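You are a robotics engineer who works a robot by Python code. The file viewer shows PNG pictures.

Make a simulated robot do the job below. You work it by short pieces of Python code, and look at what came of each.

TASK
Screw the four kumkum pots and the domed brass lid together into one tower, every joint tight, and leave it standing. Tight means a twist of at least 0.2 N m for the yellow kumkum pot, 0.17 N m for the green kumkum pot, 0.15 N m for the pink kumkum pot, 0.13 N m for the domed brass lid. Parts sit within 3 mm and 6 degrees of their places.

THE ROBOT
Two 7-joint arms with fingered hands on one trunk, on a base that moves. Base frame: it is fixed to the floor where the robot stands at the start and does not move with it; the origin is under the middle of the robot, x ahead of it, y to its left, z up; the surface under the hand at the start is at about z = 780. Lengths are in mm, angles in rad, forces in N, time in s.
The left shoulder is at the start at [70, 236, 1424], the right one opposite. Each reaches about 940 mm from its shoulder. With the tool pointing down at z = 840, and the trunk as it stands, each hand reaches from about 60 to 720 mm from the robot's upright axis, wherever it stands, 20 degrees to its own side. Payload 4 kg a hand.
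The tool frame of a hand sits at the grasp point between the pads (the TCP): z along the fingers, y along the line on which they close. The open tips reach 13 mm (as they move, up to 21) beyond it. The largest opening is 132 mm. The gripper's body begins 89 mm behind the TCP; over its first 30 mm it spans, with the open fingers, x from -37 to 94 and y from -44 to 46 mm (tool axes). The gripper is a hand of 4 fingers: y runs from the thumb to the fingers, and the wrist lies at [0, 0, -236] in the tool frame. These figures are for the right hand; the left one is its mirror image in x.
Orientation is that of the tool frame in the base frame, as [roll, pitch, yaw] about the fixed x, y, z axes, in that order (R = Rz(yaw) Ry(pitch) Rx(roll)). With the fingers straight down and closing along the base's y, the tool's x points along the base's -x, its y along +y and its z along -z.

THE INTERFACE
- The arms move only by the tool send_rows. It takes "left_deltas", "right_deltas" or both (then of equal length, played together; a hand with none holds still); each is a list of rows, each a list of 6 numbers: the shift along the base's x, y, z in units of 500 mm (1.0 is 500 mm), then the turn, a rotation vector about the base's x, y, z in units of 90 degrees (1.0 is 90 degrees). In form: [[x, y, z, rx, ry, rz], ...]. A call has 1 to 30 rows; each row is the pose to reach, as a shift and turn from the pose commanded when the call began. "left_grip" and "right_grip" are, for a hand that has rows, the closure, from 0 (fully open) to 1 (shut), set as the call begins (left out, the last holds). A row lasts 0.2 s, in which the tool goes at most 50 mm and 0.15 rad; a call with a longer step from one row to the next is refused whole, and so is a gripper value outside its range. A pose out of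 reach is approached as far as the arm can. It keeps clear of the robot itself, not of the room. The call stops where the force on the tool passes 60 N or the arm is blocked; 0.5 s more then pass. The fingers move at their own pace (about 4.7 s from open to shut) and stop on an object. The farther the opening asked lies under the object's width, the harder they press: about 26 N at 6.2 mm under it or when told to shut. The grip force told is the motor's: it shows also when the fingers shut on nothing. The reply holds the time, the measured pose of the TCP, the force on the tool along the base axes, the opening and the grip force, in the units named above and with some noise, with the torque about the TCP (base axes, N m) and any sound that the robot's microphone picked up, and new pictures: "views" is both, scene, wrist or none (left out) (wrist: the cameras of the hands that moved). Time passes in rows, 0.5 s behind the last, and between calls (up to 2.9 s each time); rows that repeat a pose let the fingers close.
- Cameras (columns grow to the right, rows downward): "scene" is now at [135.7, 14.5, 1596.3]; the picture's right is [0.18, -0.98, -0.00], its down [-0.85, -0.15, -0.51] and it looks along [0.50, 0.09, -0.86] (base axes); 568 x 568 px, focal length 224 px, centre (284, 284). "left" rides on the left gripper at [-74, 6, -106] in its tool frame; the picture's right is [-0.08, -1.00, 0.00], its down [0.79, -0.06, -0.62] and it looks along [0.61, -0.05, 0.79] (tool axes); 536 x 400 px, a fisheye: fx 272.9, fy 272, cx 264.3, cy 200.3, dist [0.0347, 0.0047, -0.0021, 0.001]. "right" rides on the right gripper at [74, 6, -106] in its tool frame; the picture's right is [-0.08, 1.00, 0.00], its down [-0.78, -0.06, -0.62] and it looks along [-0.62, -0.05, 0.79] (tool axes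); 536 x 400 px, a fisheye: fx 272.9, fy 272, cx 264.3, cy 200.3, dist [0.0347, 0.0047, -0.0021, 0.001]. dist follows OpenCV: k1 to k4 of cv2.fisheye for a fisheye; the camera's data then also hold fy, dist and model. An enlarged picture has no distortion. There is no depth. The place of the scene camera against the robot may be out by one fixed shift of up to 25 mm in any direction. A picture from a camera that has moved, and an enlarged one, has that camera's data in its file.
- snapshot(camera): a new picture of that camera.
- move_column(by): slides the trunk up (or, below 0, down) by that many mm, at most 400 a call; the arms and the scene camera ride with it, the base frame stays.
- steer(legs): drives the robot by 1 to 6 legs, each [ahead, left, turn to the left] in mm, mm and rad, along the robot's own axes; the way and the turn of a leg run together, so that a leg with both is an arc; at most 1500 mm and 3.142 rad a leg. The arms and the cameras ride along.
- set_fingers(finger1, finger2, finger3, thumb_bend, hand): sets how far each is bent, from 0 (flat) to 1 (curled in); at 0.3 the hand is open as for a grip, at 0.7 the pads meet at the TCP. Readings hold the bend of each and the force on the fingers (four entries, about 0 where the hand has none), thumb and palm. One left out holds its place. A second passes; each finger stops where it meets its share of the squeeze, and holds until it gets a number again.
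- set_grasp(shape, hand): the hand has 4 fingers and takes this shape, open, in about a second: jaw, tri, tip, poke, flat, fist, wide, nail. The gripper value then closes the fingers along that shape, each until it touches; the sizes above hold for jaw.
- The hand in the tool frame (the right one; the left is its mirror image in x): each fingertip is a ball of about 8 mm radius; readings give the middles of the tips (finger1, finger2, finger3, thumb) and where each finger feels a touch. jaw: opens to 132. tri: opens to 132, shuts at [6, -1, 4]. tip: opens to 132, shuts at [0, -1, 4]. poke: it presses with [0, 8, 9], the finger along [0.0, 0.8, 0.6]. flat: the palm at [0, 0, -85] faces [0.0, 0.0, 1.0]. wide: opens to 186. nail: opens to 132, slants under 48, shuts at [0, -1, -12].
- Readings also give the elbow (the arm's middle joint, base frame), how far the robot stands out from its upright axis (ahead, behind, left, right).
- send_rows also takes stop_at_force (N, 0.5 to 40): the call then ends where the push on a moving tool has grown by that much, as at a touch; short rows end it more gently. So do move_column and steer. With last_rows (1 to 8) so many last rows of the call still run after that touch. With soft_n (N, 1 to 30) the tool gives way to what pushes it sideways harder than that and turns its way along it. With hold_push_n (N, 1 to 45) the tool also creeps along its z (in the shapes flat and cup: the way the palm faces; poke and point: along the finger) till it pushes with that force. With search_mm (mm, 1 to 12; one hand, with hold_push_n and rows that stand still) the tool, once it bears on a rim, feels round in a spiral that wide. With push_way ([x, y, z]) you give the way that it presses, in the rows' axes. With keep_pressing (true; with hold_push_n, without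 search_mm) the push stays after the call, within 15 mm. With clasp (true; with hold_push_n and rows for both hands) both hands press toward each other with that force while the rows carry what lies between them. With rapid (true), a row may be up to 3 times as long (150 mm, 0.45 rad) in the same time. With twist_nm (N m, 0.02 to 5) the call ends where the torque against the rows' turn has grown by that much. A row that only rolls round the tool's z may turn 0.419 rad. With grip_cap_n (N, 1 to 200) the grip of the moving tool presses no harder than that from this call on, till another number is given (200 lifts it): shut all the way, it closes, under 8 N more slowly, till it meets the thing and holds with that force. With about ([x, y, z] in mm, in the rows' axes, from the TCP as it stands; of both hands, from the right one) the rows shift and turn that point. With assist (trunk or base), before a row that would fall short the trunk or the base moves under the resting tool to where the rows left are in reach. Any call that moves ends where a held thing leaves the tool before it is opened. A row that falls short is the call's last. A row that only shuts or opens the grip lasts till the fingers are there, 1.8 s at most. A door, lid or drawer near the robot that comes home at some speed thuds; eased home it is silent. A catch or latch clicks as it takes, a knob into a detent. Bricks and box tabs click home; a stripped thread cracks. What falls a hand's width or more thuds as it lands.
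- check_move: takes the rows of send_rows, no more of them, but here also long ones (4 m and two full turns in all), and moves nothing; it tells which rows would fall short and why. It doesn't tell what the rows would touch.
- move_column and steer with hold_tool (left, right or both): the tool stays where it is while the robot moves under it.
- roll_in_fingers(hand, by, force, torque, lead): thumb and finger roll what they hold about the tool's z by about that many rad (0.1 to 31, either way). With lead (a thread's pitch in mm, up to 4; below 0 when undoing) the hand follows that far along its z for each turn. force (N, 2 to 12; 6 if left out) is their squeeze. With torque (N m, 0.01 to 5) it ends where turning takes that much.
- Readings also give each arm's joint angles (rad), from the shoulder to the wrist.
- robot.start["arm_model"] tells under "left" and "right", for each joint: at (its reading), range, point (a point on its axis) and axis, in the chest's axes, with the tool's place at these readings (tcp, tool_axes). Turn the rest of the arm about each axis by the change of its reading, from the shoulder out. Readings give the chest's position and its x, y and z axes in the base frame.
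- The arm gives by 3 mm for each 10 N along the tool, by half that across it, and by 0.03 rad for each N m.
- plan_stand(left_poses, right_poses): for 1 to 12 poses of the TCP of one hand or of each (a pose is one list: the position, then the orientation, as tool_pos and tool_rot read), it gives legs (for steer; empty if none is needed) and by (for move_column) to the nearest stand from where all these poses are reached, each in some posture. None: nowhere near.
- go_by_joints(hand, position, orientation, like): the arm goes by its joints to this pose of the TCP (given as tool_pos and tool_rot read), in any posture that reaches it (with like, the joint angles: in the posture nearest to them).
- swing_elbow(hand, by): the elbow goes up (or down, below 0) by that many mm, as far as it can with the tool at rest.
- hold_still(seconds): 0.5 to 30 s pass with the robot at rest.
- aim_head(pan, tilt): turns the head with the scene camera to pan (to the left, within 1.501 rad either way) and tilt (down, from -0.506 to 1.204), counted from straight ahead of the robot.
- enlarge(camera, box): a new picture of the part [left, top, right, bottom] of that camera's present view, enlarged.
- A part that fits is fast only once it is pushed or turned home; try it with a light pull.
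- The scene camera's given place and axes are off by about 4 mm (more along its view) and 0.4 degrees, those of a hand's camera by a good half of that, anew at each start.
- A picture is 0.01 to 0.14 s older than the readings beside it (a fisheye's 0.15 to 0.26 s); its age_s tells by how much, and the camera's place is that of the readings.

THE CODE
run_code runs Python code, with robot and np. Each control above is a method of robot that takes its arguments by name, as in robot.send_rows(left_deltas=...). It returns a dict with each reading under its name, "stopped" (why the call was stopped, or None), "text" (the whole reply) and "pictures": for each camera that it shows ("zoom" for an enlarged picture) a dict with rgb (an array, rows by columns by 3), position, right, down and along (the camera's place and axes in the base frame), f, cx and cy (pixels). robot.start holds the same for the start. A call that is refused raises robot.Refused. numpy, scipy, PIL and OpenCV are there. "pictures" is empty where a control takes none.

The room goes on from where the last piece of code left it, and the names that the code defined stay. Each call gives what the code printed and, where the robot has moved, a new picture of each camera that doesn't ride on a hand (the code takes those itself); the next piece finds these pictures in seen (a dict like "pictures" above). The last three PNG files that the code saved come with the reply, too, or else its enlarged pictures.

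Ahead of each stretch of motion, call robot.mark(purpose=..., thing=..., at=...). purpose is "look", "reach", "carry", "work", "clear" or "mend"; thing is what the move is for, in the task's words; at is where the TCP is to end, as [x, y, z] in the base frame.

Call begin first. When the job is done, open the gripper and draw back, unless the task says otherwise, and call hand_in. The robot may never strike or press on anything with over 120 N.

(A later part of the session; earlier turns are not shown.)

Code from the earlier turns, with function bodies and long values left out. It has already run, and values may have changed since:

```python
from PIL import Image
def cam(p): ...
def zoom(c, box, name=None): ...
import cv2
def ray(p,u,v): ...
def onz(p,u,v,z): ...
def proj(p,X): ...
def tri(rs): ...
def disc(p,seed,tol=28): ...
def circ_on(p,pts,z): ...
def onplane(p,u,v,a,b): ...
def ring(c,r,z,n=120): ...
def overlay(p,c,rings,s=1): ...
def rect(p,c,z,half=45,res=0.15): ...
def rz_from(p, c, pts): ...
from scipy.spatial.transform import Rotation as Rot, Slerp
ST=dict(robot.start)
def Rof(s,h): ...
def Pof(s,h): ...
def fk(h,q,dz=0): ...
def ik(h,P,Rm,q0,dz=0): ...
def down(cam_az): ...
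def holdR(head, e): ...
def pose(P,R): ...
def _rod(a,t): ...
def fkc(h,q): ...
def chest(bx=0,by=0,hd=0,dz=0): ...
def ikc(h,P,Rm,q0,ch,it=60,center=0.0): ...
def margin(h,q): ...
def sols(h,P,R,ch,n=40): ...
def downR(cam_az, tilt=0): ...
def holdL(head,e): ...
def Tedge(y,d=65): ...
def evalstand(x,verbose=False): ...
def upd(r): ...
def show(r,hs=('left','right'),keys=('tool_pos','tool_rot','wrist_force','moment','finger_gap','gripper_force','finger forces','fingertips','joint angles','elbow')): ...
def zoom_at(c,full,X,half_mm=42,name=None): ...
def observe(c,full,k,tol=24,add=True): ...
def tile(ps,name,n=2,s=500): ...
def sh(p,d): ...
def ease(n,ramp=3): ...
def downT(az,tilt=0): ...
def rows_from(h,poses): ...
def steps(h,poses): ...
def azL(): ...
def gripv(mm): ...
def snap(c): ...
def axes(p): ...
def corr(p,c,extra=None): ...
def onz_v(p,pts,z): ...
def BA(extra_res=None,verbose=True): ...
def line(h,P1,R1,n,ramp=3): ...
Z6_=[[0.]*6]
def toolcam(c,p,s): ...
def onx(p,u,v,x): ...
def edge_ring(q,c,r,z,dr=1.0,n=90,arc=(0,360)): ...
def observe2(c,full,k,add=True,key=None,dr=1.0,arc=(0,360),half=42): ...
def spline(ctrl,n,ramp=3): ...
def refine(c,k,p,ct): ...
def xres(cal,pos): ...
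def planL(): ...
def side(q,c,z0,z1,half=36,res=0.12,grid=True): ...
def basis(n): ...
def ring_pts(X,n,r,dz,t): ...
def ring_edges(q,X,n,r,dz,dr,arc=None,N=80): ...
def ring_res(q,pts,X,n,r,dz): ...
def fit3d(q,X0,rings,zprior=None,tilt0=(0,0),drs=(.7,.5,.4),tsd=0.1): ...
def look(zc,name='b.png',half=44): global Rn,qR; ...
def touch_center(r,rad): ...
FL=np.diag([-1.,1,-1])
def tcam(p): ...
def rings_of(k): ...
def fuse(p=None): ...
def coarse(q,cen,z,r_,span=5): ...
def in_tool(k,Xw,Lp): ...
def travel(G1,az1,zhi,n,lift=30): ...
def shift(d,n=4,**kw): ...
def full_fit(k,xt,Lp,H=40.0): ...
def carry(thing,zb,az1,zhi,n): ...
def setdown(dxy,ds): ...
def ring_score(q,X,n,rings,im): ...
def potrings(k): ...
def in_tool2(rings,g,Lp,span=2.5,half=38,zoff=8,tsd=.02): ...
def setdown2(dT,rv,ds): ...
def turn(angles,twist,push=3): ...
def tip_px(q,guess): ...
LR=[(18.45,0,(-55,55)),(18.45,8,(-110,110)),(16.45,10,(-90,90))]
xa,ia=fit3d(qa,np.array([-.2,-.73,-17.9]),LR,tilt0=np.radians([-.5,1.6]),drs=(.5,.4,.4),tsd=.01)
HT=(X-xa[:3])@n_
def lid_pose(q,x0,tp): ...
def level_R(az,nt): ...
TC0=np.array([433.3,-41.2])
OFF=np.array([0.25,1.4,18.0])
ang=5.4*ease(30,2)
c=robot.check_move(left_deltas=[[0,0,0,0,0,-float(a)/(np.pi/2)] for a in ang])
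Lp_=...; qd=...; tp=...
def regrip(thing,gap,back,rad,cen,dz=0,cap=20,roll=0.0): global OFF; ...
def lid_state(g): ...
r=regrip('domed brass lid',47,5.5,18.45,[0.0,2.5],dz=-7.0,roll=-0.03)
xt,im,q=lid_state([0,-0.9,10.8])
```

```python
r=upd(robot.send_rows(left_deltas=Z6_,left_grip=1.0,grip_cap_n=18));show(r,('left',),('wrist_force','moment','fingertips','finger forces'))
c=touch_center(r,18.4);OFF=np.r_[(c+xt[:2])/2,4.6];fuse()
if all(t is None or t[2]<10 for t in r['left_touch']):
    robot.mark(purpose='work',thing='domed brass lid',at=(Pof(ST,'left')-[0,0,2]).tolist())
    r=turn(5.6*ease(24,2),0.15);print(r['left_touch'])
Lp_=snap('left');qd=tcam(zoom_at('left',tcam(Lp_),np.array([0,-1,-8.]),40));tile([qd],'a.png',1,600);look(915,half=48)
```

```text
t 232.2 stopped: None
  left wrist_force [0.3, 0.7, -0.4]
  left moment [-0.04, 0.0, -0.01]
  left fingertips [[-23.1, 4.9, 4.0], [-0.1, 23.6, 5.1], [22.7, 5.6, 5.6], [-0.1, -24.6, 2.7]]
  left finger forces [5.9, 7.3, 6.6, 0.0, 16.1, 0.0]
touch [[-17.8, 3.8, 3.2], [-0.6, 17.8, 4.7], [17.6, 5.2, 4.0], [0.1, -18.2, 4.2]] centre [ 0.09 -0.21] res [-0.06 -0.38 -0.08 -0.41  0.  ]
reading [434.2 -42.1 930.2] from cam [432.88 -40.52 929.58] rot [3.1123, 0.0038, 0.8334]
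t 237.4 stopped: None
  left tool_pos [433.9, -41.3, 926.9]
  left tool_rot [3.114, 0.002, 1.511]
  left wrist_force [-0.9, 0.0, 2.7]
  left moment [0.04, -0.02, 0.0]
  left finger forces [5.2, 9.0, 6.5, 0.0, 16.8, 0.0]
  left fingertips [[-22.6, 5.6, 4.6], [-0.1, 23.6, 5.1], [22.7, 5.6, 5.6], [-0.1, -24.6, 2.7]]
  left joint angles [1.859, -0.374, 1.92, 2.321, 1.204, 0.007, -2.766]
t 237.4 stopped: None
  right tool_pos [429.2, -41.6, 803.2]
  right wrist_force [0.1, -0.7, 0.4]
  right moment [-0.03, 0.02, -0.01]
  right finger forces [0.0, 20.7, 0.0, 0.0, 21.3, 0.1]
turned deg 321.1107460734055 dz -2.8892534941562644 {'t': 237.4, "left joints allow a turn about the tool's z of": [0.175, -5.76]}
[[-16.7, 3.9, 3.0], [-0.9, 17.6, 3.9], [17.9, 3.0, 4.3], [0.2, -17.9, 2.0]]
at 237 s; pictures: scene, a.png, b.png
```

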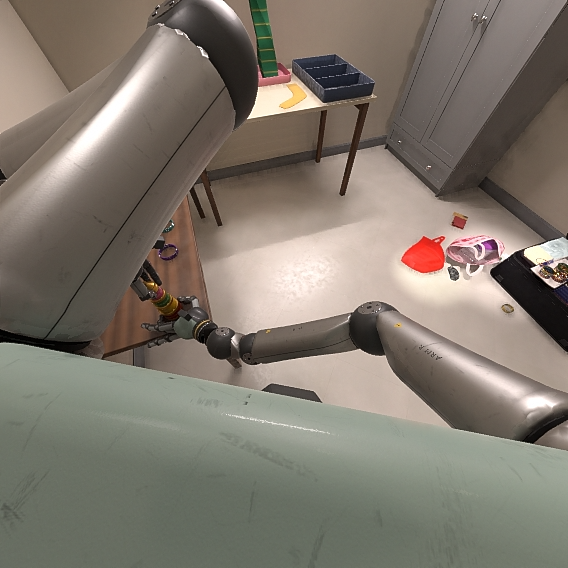

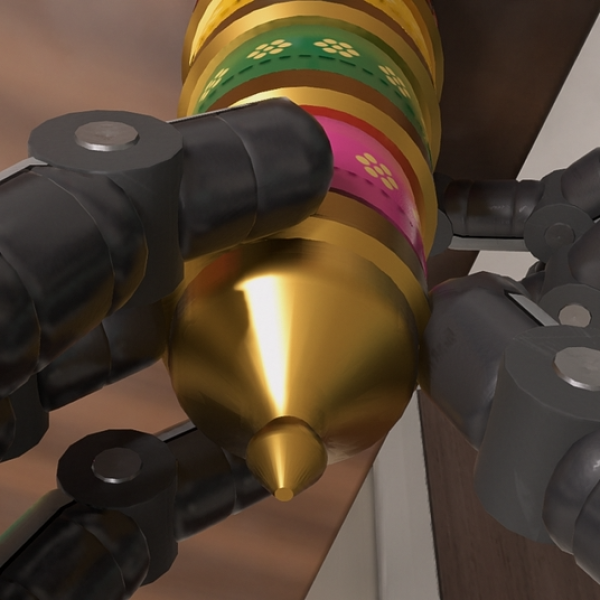

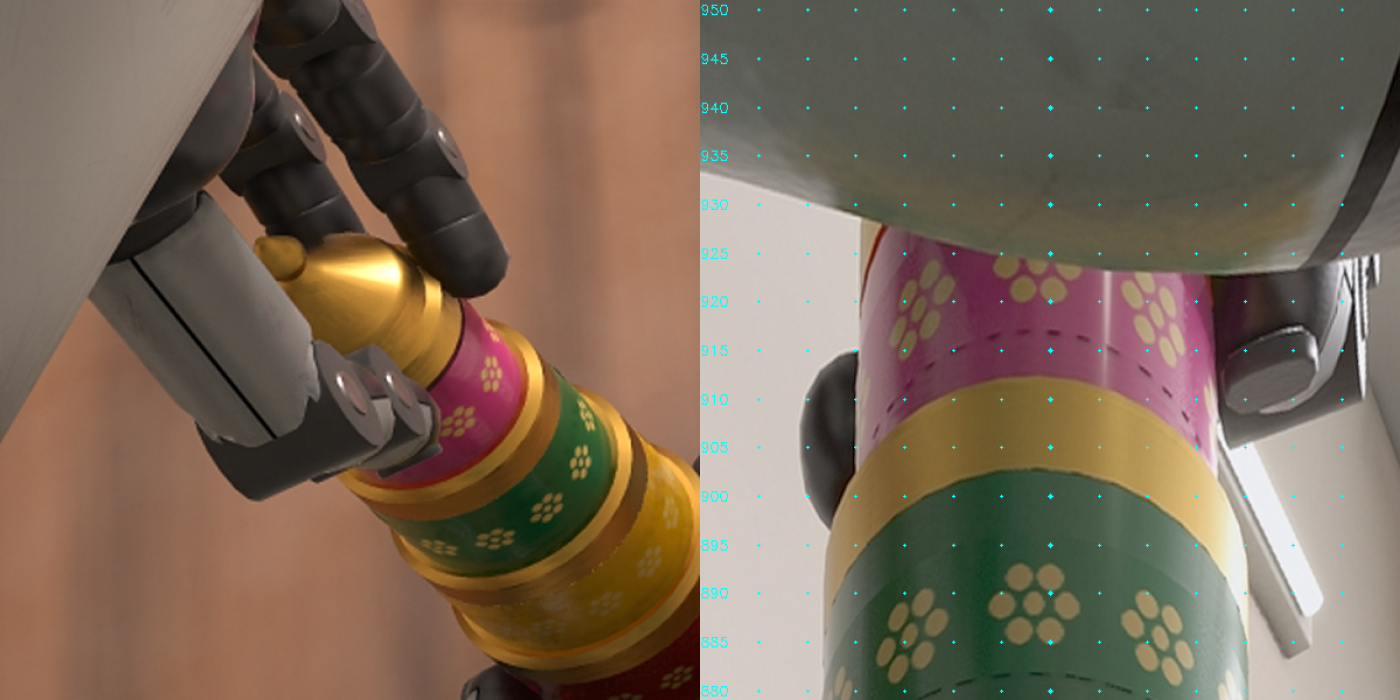

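```python
r=regrip('domed brass lid',47,5.3,18.45,OFF[:2],dz=1.0,roll=-0.03)
xt,im,q=lid_state([0,-0.5,11.2]);print(xt)
if r['stopped'] is None and abs(xt[0])<1.3 and abs(xt[1])<2.5 and 9.5<xt[2]<12.8:
    r=upd(robot.send_rows(left_deltas=Z6_,left_grip=1.0,grip_cap_n=18));show(r,('left',),('wrist_force','moment','fingertips','finger forces'))
    c=touch_center(r,18.4);OFF=np.r_[(c+xt[:2])/2,4.6];fuse()
    if all(t is None or t[2]<9 for t in r['left_touch']):
        robot.mark(purpose='work',thing='domed brass lid',at=(Pof(ST,'left')-[0,0,1.5]).tolist())
        v=np.r_[.12,[.24]*13,.22,.2,.17,.15,.13,.11,.1,.09,.08,.07,.07,.06,.04];print(v.sum(),len(v))
        r=turn(np.cumsum(v),0.24);print(r['left_touch'])
Lp_=snap('left');qd=tcam(zoom_at('left',tcam(Lp_),np.array([0,-1,-8.]),40));tile([im,qd],'a.png',2,600);look(915,half=48)
```

```text
reading [433.9 -41.3 926.9] from cam [433.42 -41.59 927.18] rot [3.1127, 0.0008, 1.5094]
t 239.1 stopped: None
  left fingertips [[-23.1, 31.4, 4.3], [0.8, 33.3, 5.2], [23.0, 31.6, 4.5], [-0.2, -35.0, 4.6]]
  left finger forces [0.0, 0.0, 0.0, 0.1, 0.0, 0.0]
t 242.5 stopped: None
  left tool_pos [434.0, -41.6, 928.9]
  left tool_rot [3.115, 0.0, 0.535]
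  left finger forces [0.1, 0.0, 0.1, 0.1, 0.0, 0.0]
  left joint angles [2.215, -0.154, 2.281, 2.335, 0.754, 0.091, 2.459]
X [  0.16  -1.86 -10.5 ] tilt deg [0.18 1.59] res [array([-0.01, -0.01,  0.02]), array([-0.04, -0.01,  0.05]), array([-0.  ,  0.02,  0.03]), array([-0.06,  0.02,  0.13])]
gap 2.600000000000003
[-0.16 -1.86 10.5 ]
t 245.4 stopped: None
  left wrist_force [0.3, -0.2, 0.0]
  left moment [-0.04, -0.04, -0.03]
  left fingertips [[-22.5, 7.7, 5.3], [0.0, 22.9, 5.1], [22.9, 3.9, 4.9], [0.4, -26.8, 3.5]]
  left finger forces [4.3, 3.6, 5.6, 0.1, 11.1, 0.1]
touch [[-18.1, 4.6, 5.6], [0.1, 16.8, 4.3], [18.4, 2.1, 5.2], [0.0, -20.4, 2.4]] centre [-0.18 -1.65] res [ 0.58  0.05  0.55  0.35 -0.  ]
reading [433.5 -42.3 928.5] from cam [433.55 -41.53 925.51] rot [3.1139, 0.0012, 0.5297]
4.73 27
t 251.4 stopped: stopped in row 25 (left hand): the torque grew by the amount asked; the commanded pose is now the measured one
  left tool_pos [431.7, -40.0, 924.1]
  left tool_rot [3.111, -0.002, 2.259]
  left wrist_force [-1.5, -1.7, 1.0]
  left moment [-0.02, -0.02, 0.14]
  left finger forces [12.5, 9.8, 14.6, 0.0, 13.9, 0.1]
  left fingertips [[-22.9, 5.9, 4.4], [0.2, 24.1, 4.5], [22.9, -2.4, 4.5], [-0.4, -24.1, 3.8]]
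  left joint angles [1.887, -0.377, 1.958, 2.316, 1.152, 0.028, -2.002]
t 251.4 stopped: stopped in row 25 (left hand): the torque grew by the amount asked; the commanded pose is now the measured one
  right tool_pos [428.9, -41.4, 803.5]
  right wrist_force [-0.2, 2.0, 1.3]
  right moment [-0.03, -0.02, -0.15]
  right finger forces [0.0, 21.5, 0.0, 0.0, 20.4, 0.1]
turned deg 260.9813571270977 dz -2.409913103441795 {'t': 251.4, "left joints allow a turn about the tool's z of": [0.873, -5.061]}
[[-17.8, 4.7, 9.2], [0.5, 18.9, 2.4], [17.9, -0.3, 4.1], [1.0, -17.5, 2.2]]
at 251 s; pictures: scene, a.png, b.png
```

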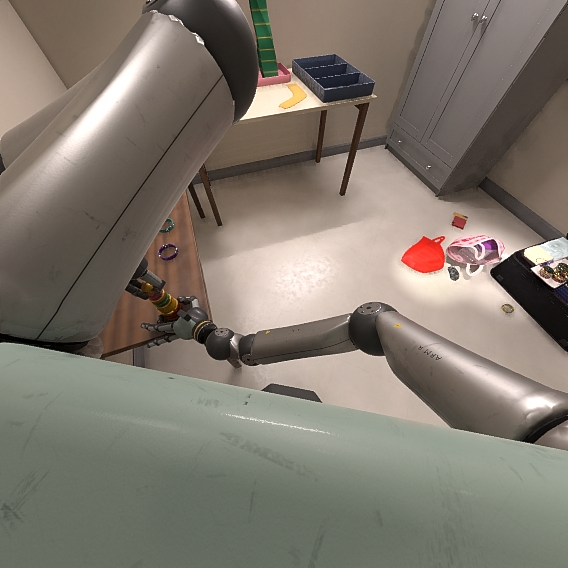

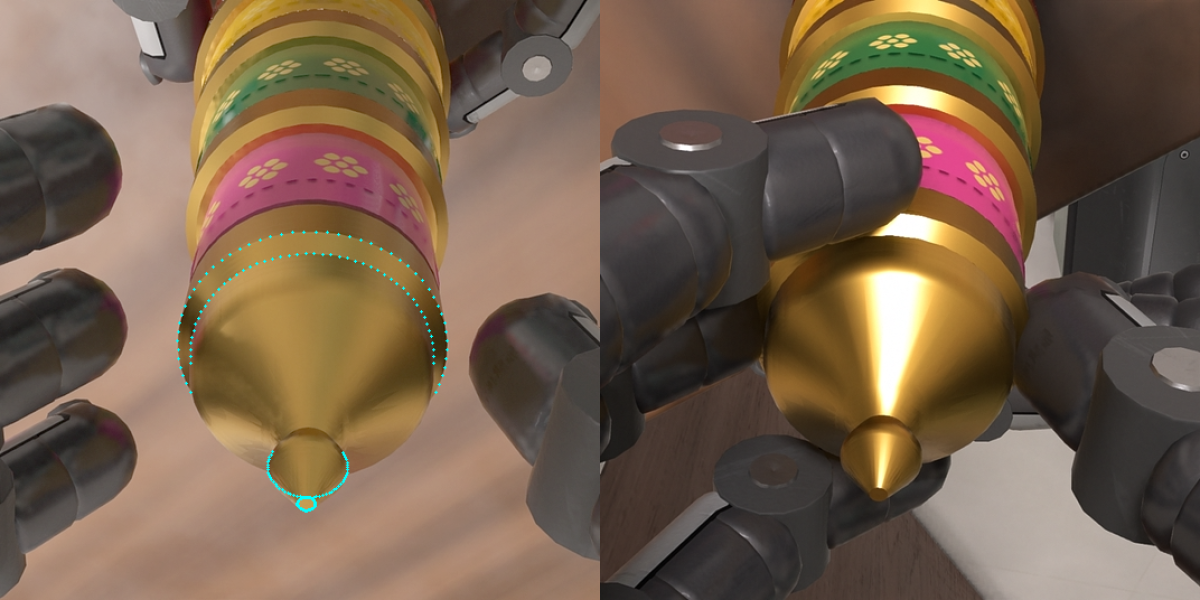

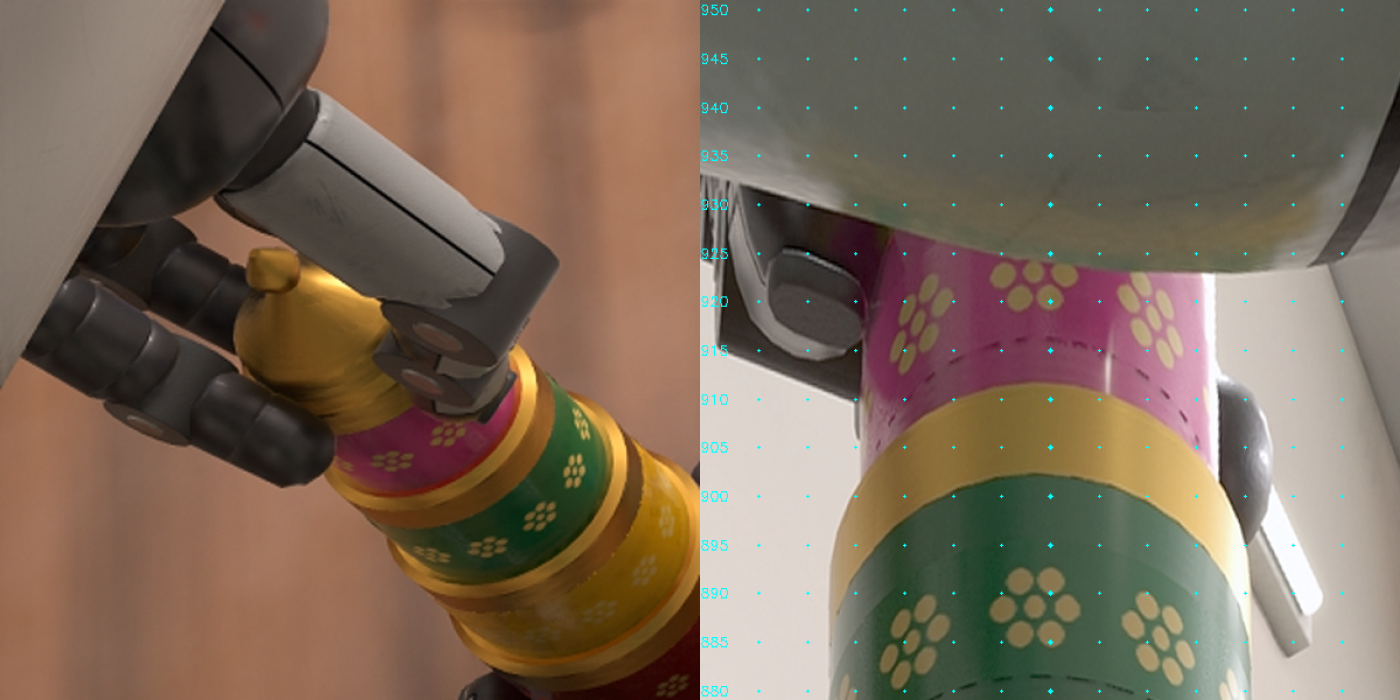

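```python
print(ST['left_bend'])
robot.mark(purpose='work',thing='domed brass lid',at=Pof(ST,'left').tolist())
r=upd(robot.set_fingers(finger1=0.55,finger2=0.72,finger3=0.55,thumb_bend=0.72,hand='left'));show(r,('left',),('tool_pos','bend','wrist_force','moment','fingertips','finger forces','touch'));show(r,('right',),('wrist_force','moment'))
xt,im,q=lid_state([0,0,10.]);print(xt);tile([im,q],'a.png',2,600);look(915,half=48)
```

```text
[0.71, 0.61, 0.74, 0.6]
t 252.7 stopped: None
  left tool_pos [433.0, -40.8, 927.3]
  left bend [0.59, 0.57, 0.64, 0.67]
  left wrist_force [-2.7, -1.1, 5.9]
  left moment [-0.04, 0.0, 0.02]
  left fingertips [[-22.7, 25.5, 5.0], [0.1, 26.8, 8.9], [22.3, 15.9, 8.0], [0.0, -21.9, 8.5]]
  left finger forces [0.0, 4.1, 0.0, 0.0, 7.1, 0.0]
  left touch [None, [-1.2, 21.3, 9.0], None, [1.2, -14.8, 8.9]]
t 252.7 stopped: None
  right wrist_force [1.1, 1.3, 1.3]
  right moment [-0.09, 0.0, -0.05]
X [  0.75   0.61 -11.22] tilt deg [-0.12  1.48] res [array([-0.19,  0.01,  0.21]), array([-0.26, -0.05,  0.13]), array([-0.14, -0.  ,  0.13]), array([-0.17, -0.03,  0.13])]
gap 4.500000000000005
[-0.75  0.61 11.22]
at 253 s; pictures: scene, a.png, b.png
```

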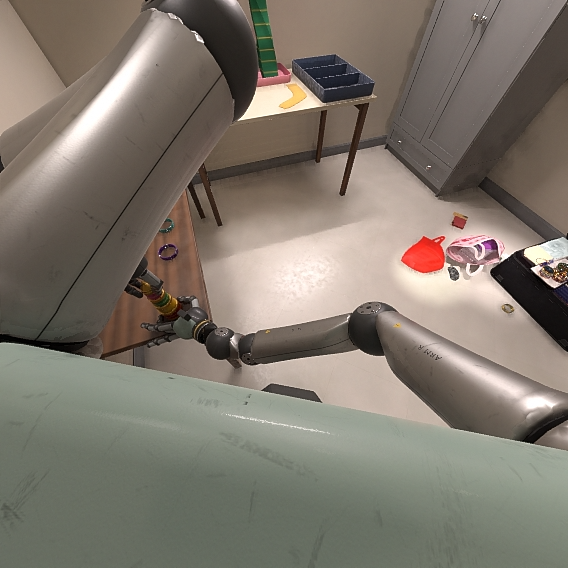

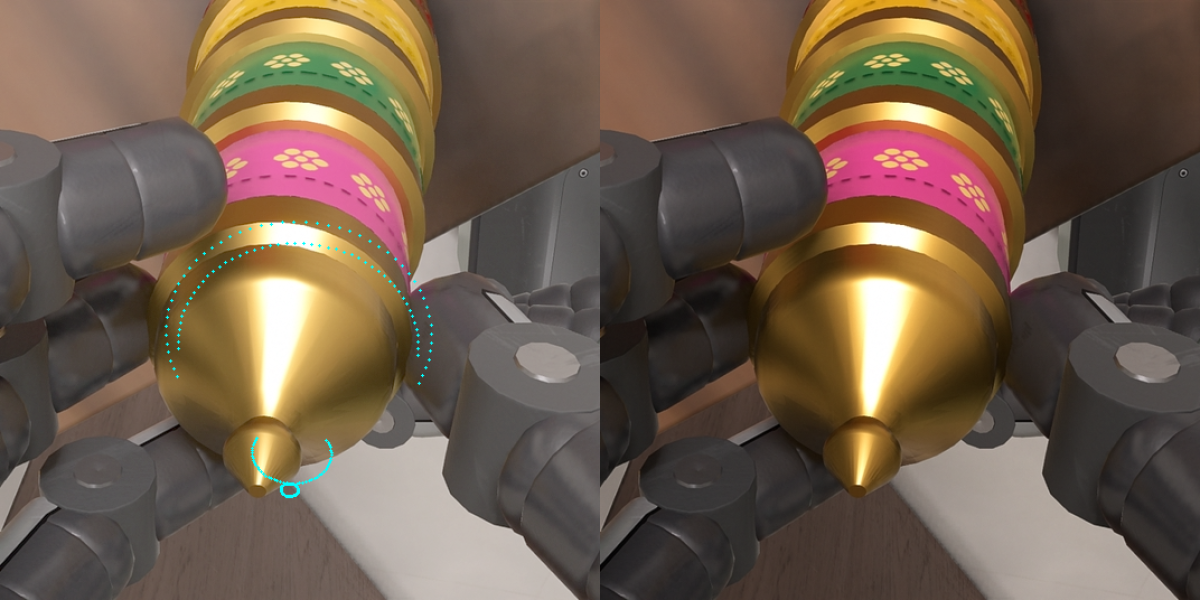

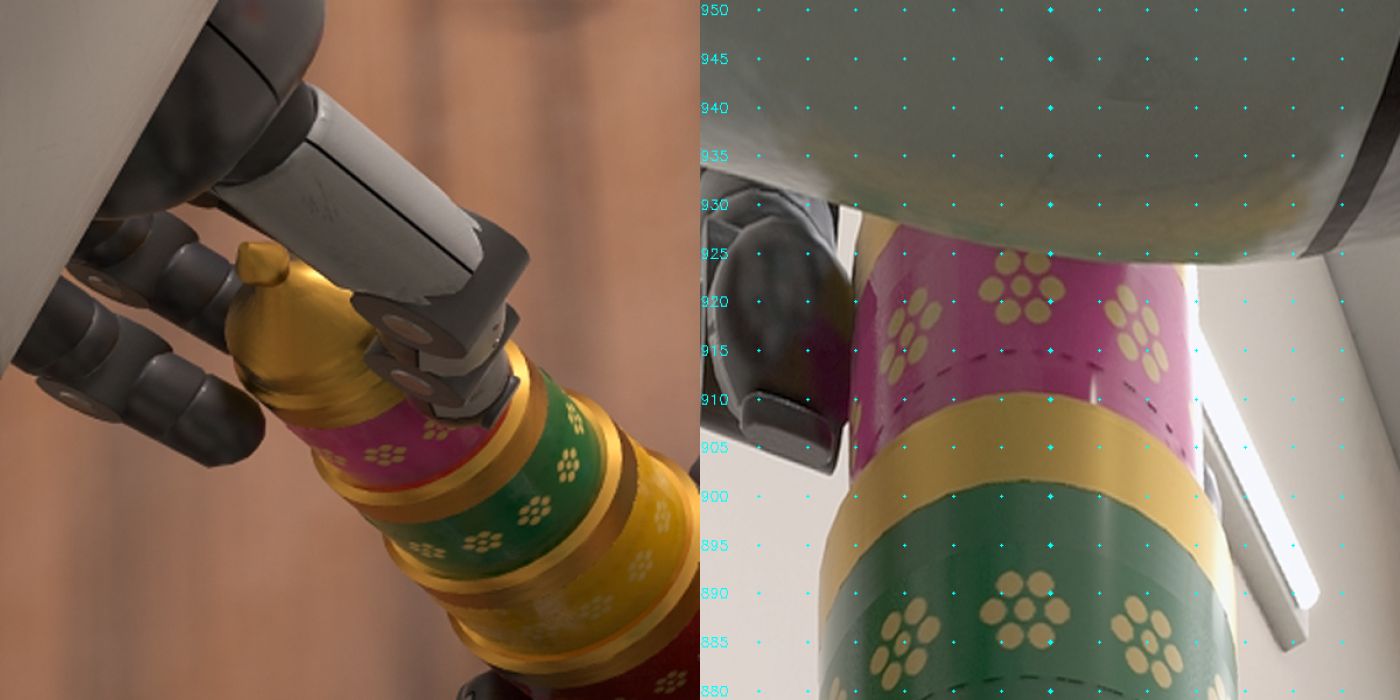

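```python
robot.mark(purpose='mend',thing='domed brass lid',at=Pof(ST,'left').tolist())
r=upd(robot.set_grasp(shape='tip',hand='left'));show(r,('left',),('tool_pos','tool_rot','wrist_force','moment','fingertips','finger forces','joint angles'));show(r,('right',),('wrist_force','moment','touch','finger forces'))
fuse();xt,im,q=lid_state([0,0,9.8]);print(xt,Pof(ST,'left')+Rof(ST,'left').apply(xt));tile([im,q],'a.png',2,600);look(900,half=55)
```

```text
t 253.6 stopped: None
  left tool_pos [433.0, -39.7, 924.9]
  left tool_rot [3.113, -0.002, 2.253]
  left wrist_force [0.2, 0.2, -0.9]
  left moment [0.04, 0.01, 0.03]
  left fingertips [[-23.8, 95.8, -7.1], [0.1, 71.0, 5.8], [23.1, 100.1, -9.5], [0.7, -68.6, 5.7]]
  left finger forces [0.0, 0.0, 0.0, 0.1, 0.1, 0.0]
  left joint angles [1.887, -0.377, 1.957, 2.316, 1.152, 0.028, -2.007]
t 253.6 stopped: None
  right wrist_force [0.1, 1.6, 1.1]
  right moment [0.0, -0.02, -0.01]
  right touch [None, [-0.7, 27.8, 4.9], None, [0.3, -28.6, 3.1]]
  right finger forces [0.0, 21.1, 0.1, 0.1, 20.9, 0.0]
reading [433.  -39.7 924.9] from cam [434.06 -39.4  924.77] rot [3.1129, -0.0011, 2.2554]
X [ 0.77 -1.12 -8.65] tilt deg [0.07 1.53] res [array([-0.02, -0.01,  0.02]), array([-0.04, -0.01,  0.05]), array([-0.04,  0.02,  0.02]), array([-0.03,  0.05,  0.2 ])]
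gap 1.4000000000000026
[-0.77 -1.12  8.65] [433.51 -40.64 916.13]
at 254 s; pictures: scene, a.png, b.png
```

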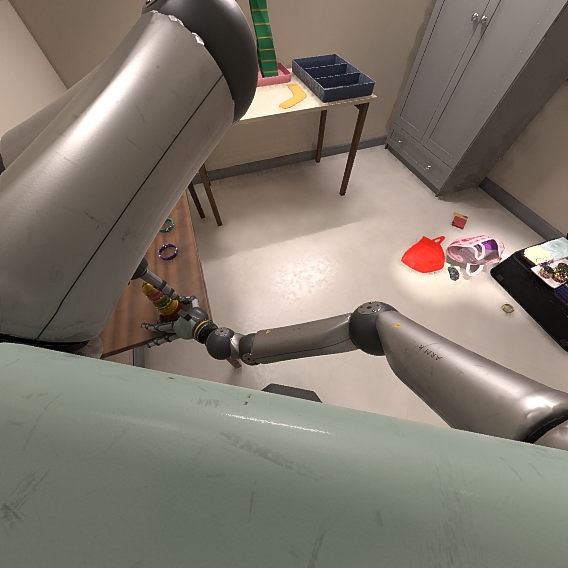

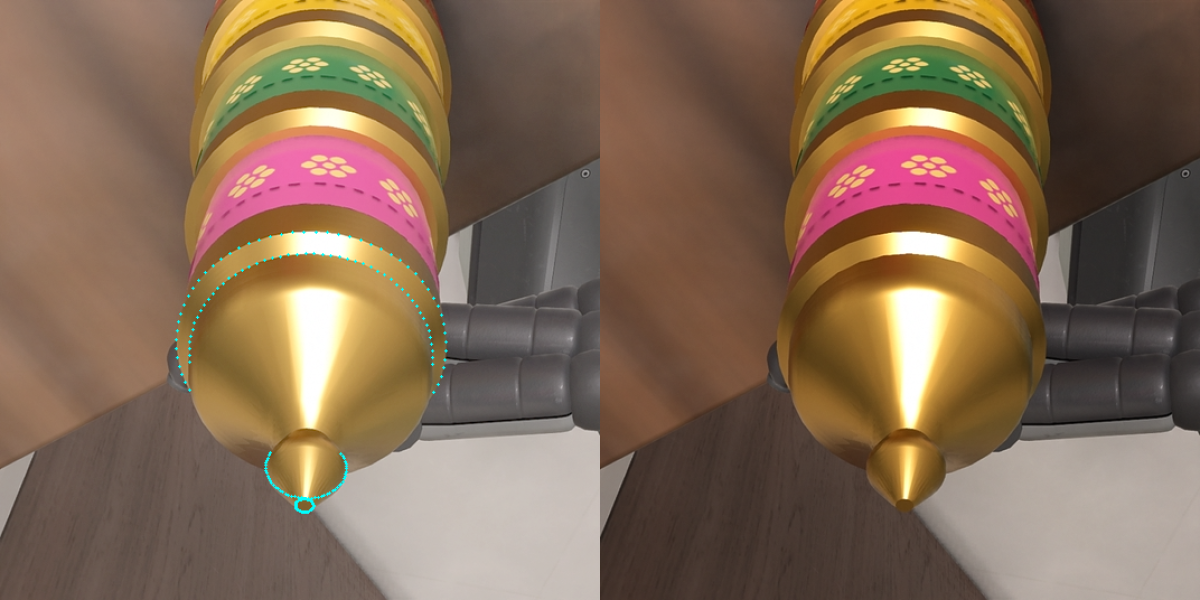

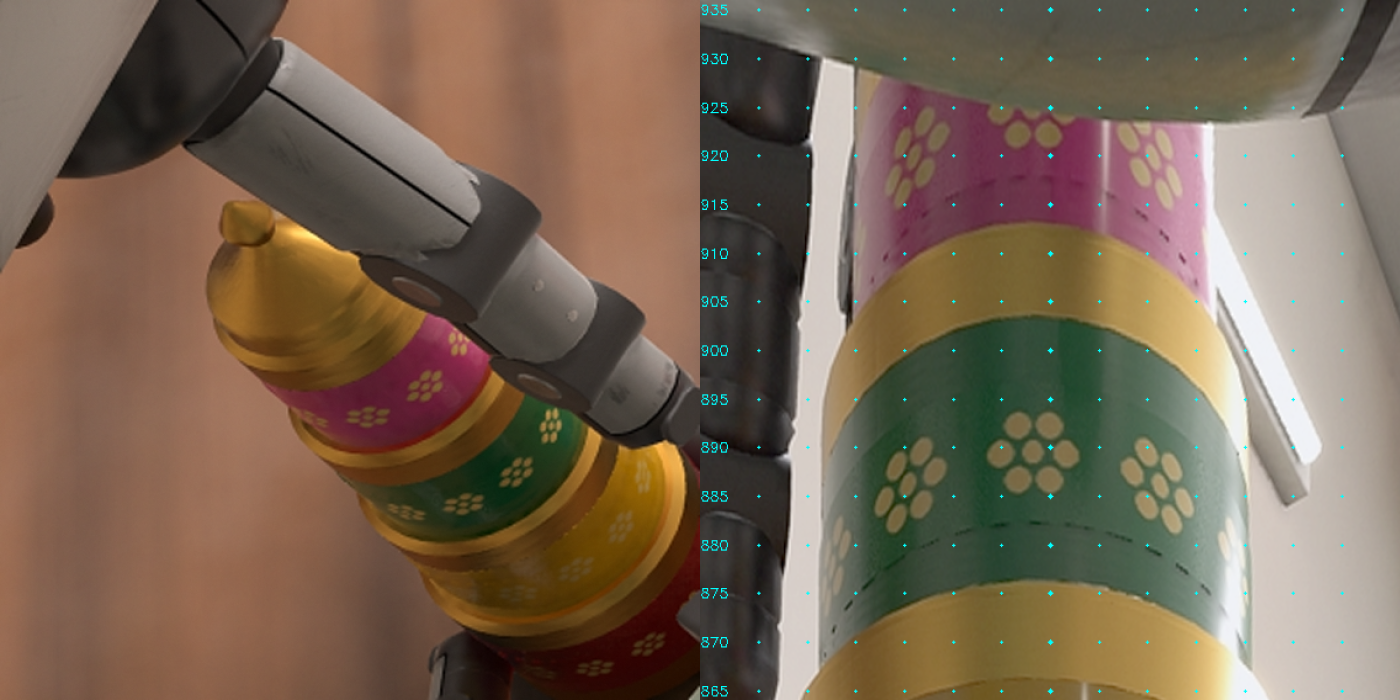

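```python
d=Rof(ST,'left').apply([-0.8,-0.3,0]);d[2]=2.1
robot.mark(purpose='work',thing='domed brass lid',at=(Pof(ST,'left')+d).tolist())
r=upd(robot.send_rows(left_deltas=[[*map(float,d*s/500),0,0,0] for s in ease(8,2)],left_grip=gripv(46)));show(r,('left',),('tool_pos','finger_gap'))
r=upd(robot.send_rows(left_deltas=Z6_,left_grip=1.0,grip_cap_n=20));show(r,('left',),('tool_pos','wrist_force','moment','fingertips','finger forces','touch'));show(r,('right',),('wrist_force','moment'))
fuse();xt,im,q=lid_state([0,-0.8,10.7]);print(xt);tile([im,q],'a.png',2,600)
```

```text
t 257.5 stopped: None
  left tool_pos [434.5, -41.1, 926.5]
  left finger_gap 46.1
t 259.0 stopped: None
  left tool_pos [433.6, -40.0, 926.0]
  left wrist_force [0.0, 0.0, 0.4]
  left moment [0.02, 0.01, 0.0]
  left fingertips [[-23.1, 93.3, -4.1], [0.4, 22.2, 4.6], [23.3, 95.0, -4.7], [0.2, -25.4, 3.5]]
  left finger forces [0.0, 18.5, 0.0, 0.1, 18.5, 0.1]
  left touch [None, [0.6, 18.1, 4.2], None, [1.4, -19.3, 3.5]]
t 259.0 stopped: None
  right wrist_force [-0.2, 0.2, 0.9]
  right moment [0.04, 0.03, -0.09]
reading [433.6 -40.  926. ] from cam [432.14 -40.61 925.48] rot [3.1143, -0.0026, 2.2531]
X [-0.03 -0.85 -9.51] tilt deg [0.58 1.53] res [array([-0.04, -0.01,  0.05]), array([-0.04, -0.01,  0.02]), array([-0.03, -0.01,  0.02]), array([-0.05,  0.04,  0.19])]
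gap 2.3000000000000034
[ 0.03 -0.85  9.51]
at 259 s; pictures: scene, a.png
```

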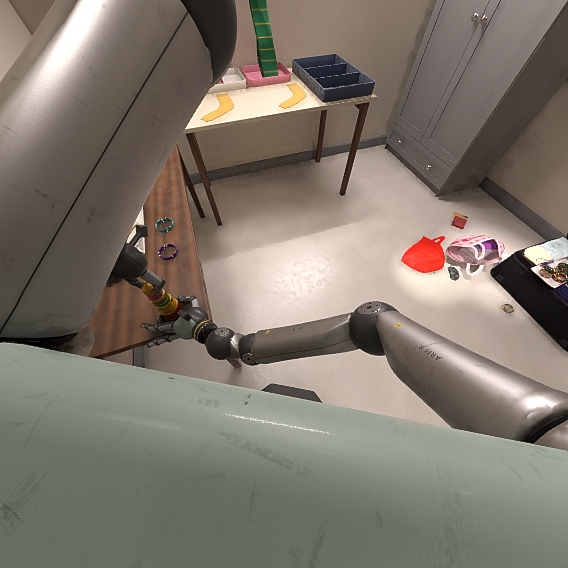

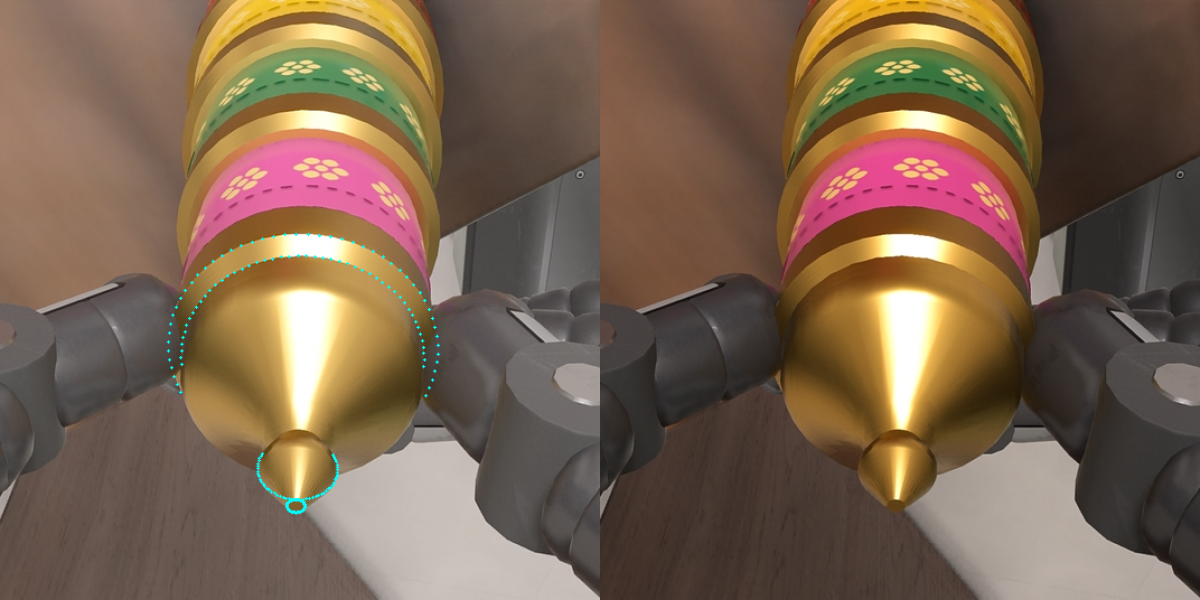

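```python
def firm(a,n,tw):
    a0=azL();r=upd(robot.send_rows(left_deltas=[[0,0,0,0,0,-float(a*s)/(np.pi/2)] for s in ease(n,1)],twist_nm=tw))
    show(r,('left',),('wrist_force','moment','fingertips','finger forces','touch'));show(r,('right',),('wrist_force','moment'));print('turned',(a0-azL())%360,[k for k in r if not k.startswith(('left','right'))]);return r
r=firm(0.15,4,0.26)
Lp_=snap('left');tile([q,tcam(zoom_at('left',tcam(Lp_),np.array([0,-.8,-12.7]),42))],'a.png',2,600)
```

```text
t 260.6 stopped: None
  left wrist_force [0.3, 0.3, -0.4]
  left moment [0.0, -0.02, 0.17]
  left fingertips [[-23.6, 77.6, 3.9], [0.0, 23.5, 4.6], [22.7, 81.8, 2.8], [0.2, -25.4, 3.5]]
  left finger forces [0.0, 19.6, 0.0, 0.1, 19.3, 0.1]
  left touch [None, [-1.4, 18.2, 3.8], None, [0.7, -18.6, 2.2]]
t 260.6 stopped: None
  right wrist_force [-0.1, 0.0, 1.4]
  right moment [0.03, -0.02, -0.21]
turned 8.158824422409076 ['stopped', 'text', 't', 'trunk travel left (down, up)', 'robot x, y, heading', 'stands out', 'chest position', 'chest axes', 'head pan, tilt', 'pictures']
at 261 s; pictures: scene, a.png
```

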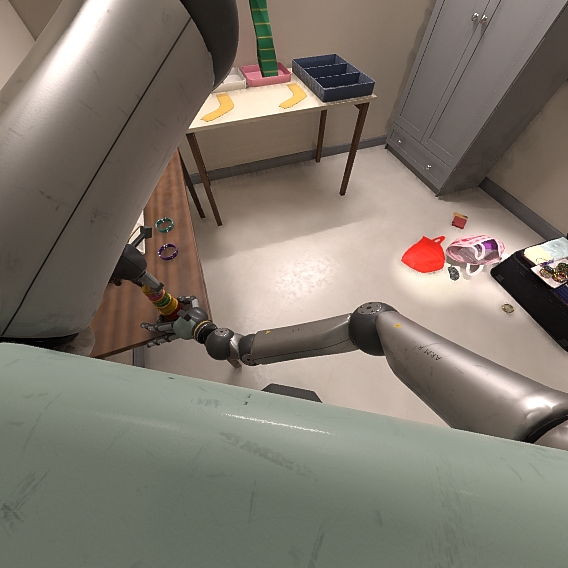

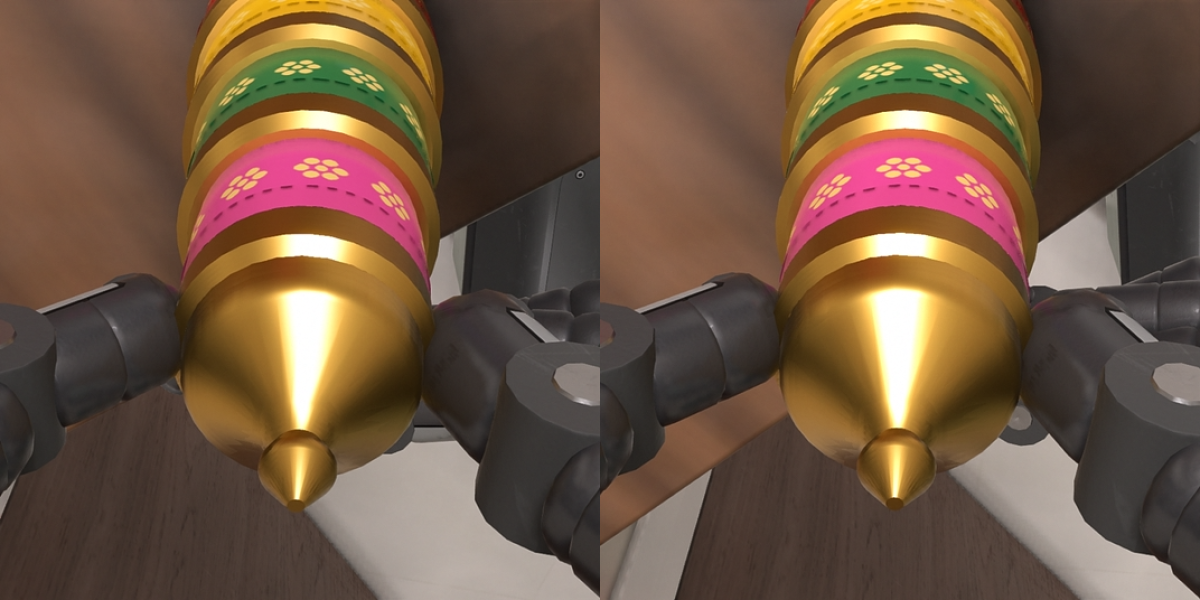

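```python
r=firm(0.09,3,0.09)
look(900,half=55)
```

```text
t 261.5 stopped: None
  left wrist_force [-0.3, -0.3, -0.2]
  left moment [0.01, -0.01, 0.23]
  left fingertips [[-23.6, 77.6, 3.9], [0.0, 23.5, 4.6], [22.7, 81.8, 2.8], [0.2, -25.4, 3.5]]
  left finger forces [0.1, 19.8, 0.0, 0.0, 19.4, 0.1]
  left touch [None, [-0.7, 18.7, 5.1], None, [1.5, -19.1, 3.3]]
t 261.5 stopped: None
  right wrist_force [-0.5, 0.1, 2.3]
  right moment [0.03, -0.02, -0.22]
turned 4.583662361046606 ['stopped', 'text', 't', 'trunk travel left (down, up)', 'robot x, y, heading', 'stands out', 'chest position', 'chest axes', 'head pan, tilt', 'pictures']
at 261 s; pictures: scene, b.png
```

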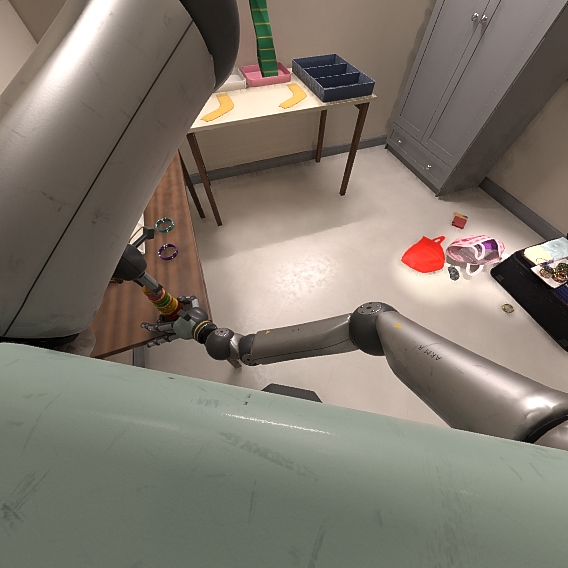

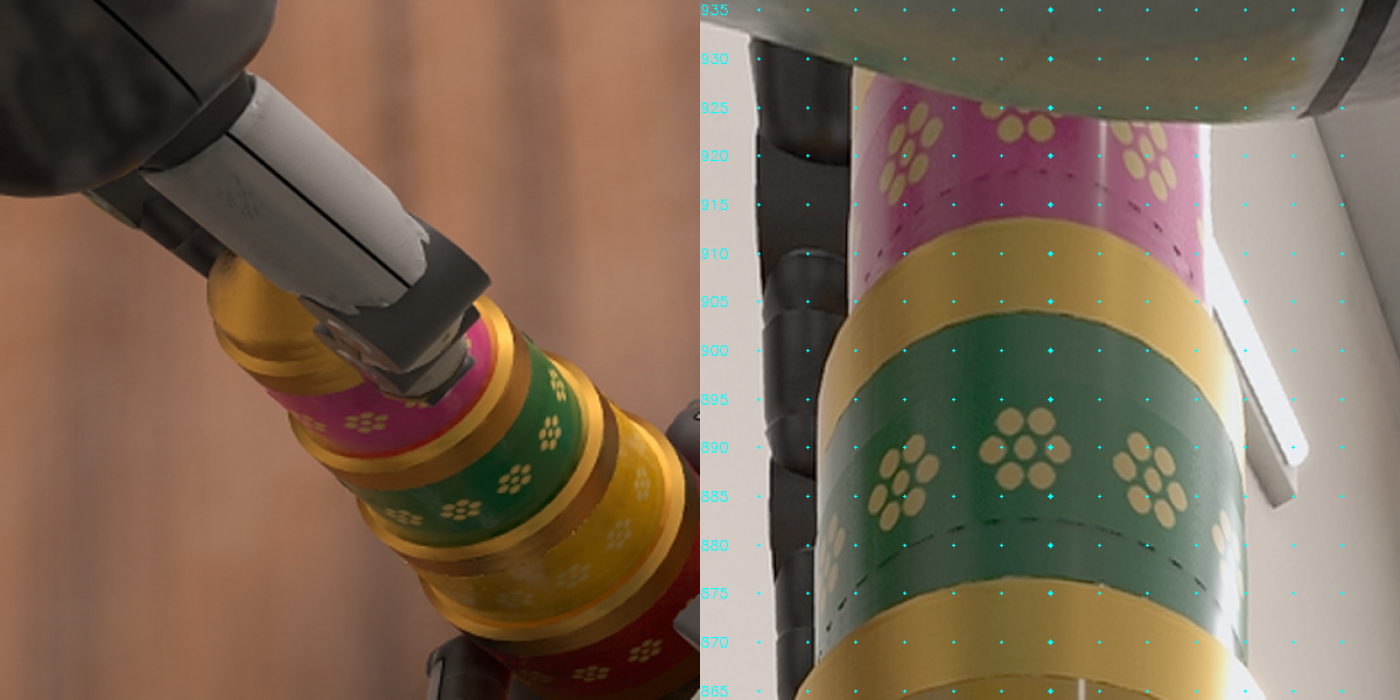

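```python
P0=Pof(ST,'left');Rl_=Rof(ST,'left');Pr=Pof(ST,'right');Rr_=Rof(ST,'right');zh=Rr_.apply([0,0,1]);n=12
PL1=np.array([490,115,1015.]);PR1=Pr-125*zh+[0,-45,15]
pl=spline([P0,P0+[0,0,45],P0+[0,3,80],P0+[25,70,90],PL1],n,4);pr_=spline([Pr,Pr-50*zh+[0,0,5],Pr-95*zh+[0,0,10],PR1],n,4)
print([(round(np.linalg.norm(p[:2]-TC0)),round(p[2])) for p in pl])
rl=rows_from('left',[(p,Rl_) for p in pl]);rr=rows_from('right',[(p,Rr_) for p in pr_])
c=robot.check_move(left_deltas=rl,right_deltas=rr);print(c['text'])
if c['text'].startswith('every row'):
    robot.mark(purpose='clear',thing='domed brass lid',at=PL1.tolist())
    r=upd(robot.send_rows(left_deltas=Z6_,left_grip=gripv(70)));show(r,keys=('finger forces','fingertips','wrist_force','moment'))
    robot.mark(purpose='clear',thing='red kumkum pot',at=PR1.tolist())
    r=upd(robot.set_grasp(shape='tip',hand='right'));show(r,('right',),keys=('finger forces','fingertips','wrist_force'))
    r=upd(robot.send_rows(left_deltas=rl,right_deltas=rr,left_grip=0.0));show(r,keys=('tool_pos','finger_gap','finger forces','wrist_force'))
Sn=snap('scene');Rn=snap('right')
a=zoom_at('scene',corr(Sn,'scene'),np.r_[TC0,865.],95);qR=corr(zoom_at('right',corr(Rn,'right'),np.r_[TC0,865.],105),'right')
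Image.fromarray(a['rgb']).save('a.png');Image.fromarray(side(qR,TC0,770,965,half=55,res=.22)[0]).save('b.png');zoom('scene',[0,120,250,370],'c.png');
```

```text
[(0, 932), (0, 945), (1, 964), (8, 988), (28, 1003), (52, 1010), (77, 1013), (103, 1014), (128, 1015), (147, 1015), (160, 1015), (166, 1015)]
every row is in reach
left fingertips at the last pose, as now bent (base frame): [[571.0, 128.0, 1015.0], [511.0, 125.0, 1012.0], [554.0, 171.0, 1016.0], [468.0, 105.0, 1012.0]]
right fingertips at the last pose, as now bent (base frame): [[257.0, -41.0, 839.0], [311.0, -99.0, 855.0], [298.0, -56.0, 878.0], [335.0, -164.0, 855.0]]
t 263.7 stopped: None
  left finger forces [0.0, 0.0, 0.0, 0.0, 0.0, 0.0]
  left fingertips [[-22.7, 101.2, -9.8], [-0.2, 42.3, 4.9], [22.8, 101.0, -10.2], [0.4, -43.4, 3.9]]
  left wrist_force [0.4, -0.2, 0.4]
  left moment [-0.02, 0.01, 0.0]
  right finger forces [0.0, 21.0, 0.0, 0.0, 20.9, 0.0]
  right fingertips [[22.4, 107.0, -16.9], [0.0, 33.0, 6.0], [-22.3, 77.7, 3.7], [0.1, -35.3, 2.9]]
  right wrist_force [-0.7, -0.2, 1.1]
  right moment [0.04, 0.03, 0.0]
t 264.6 stopped: None
  right finger forces [0.0, 0.0, 0.1, 0.0, 0.0, 0.0]
  right fingertips [[22.8, 107.4, -15.9], [-0.6, 37.6, 6.1], [-22.4, 79.5, 2.9], [0.1, -38.6, 3.2]]
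  right wrist_force [-0.2, -0.5, -0.1]
t 267.8 stopped: None
  left tool_pos [489.6, 116.1, 1016.0]
  left finger_gap 132.0
  left finger forces [0.1, 0.0, 0.0, 0.0, 0.0, 0.0]
  left wrist_force [0.8, -0.2, -0.1]
  right tool_pos [319.4, -131.2, 856.6]
  right finger_gap 131.5
  right finger forces [0.0, 0.0, 0.0, 0.0, 0.0, 0.1]
  right wrist_force [0.9, 0.4, -0.7]
at 268 s; pictures: scene, a.png, b.png, c.png
```

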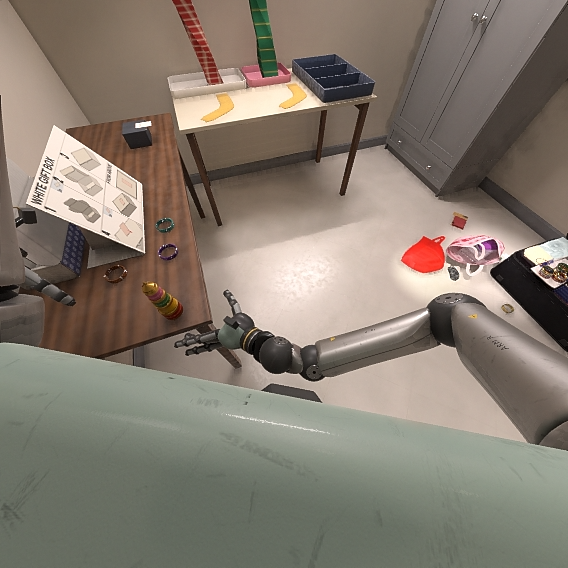

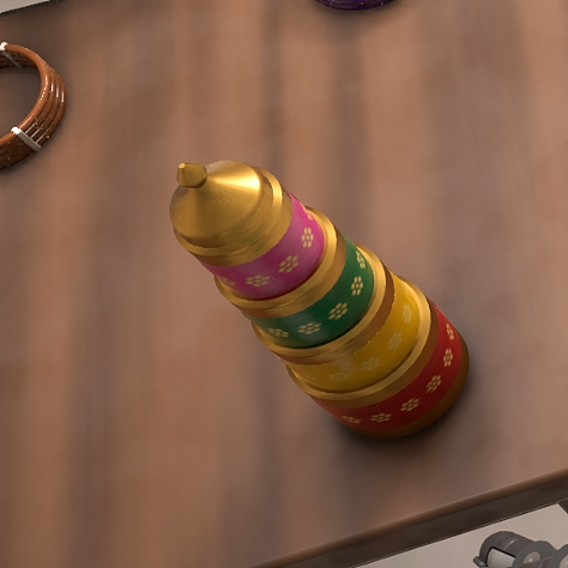

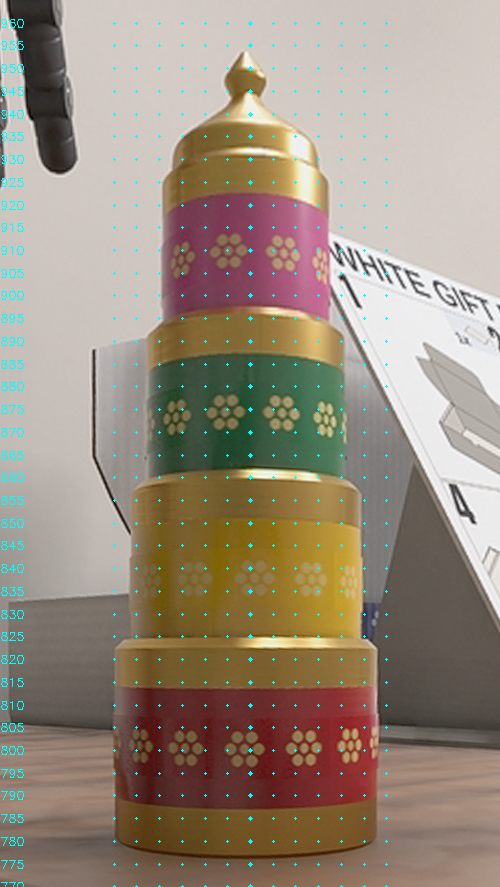

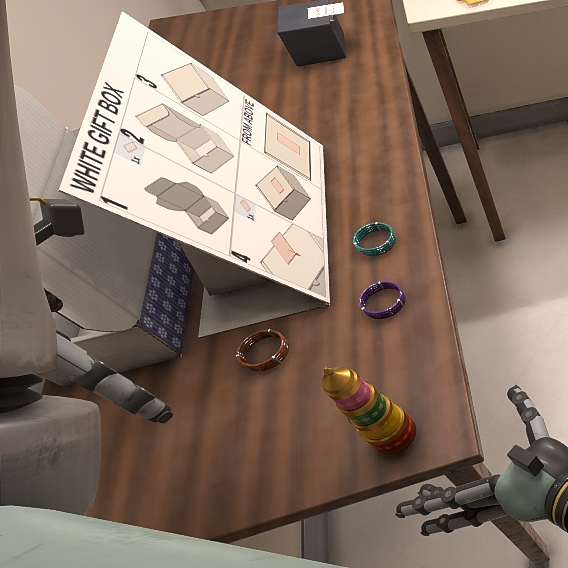

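Request:
hand_in()

```text
Handed in.
```

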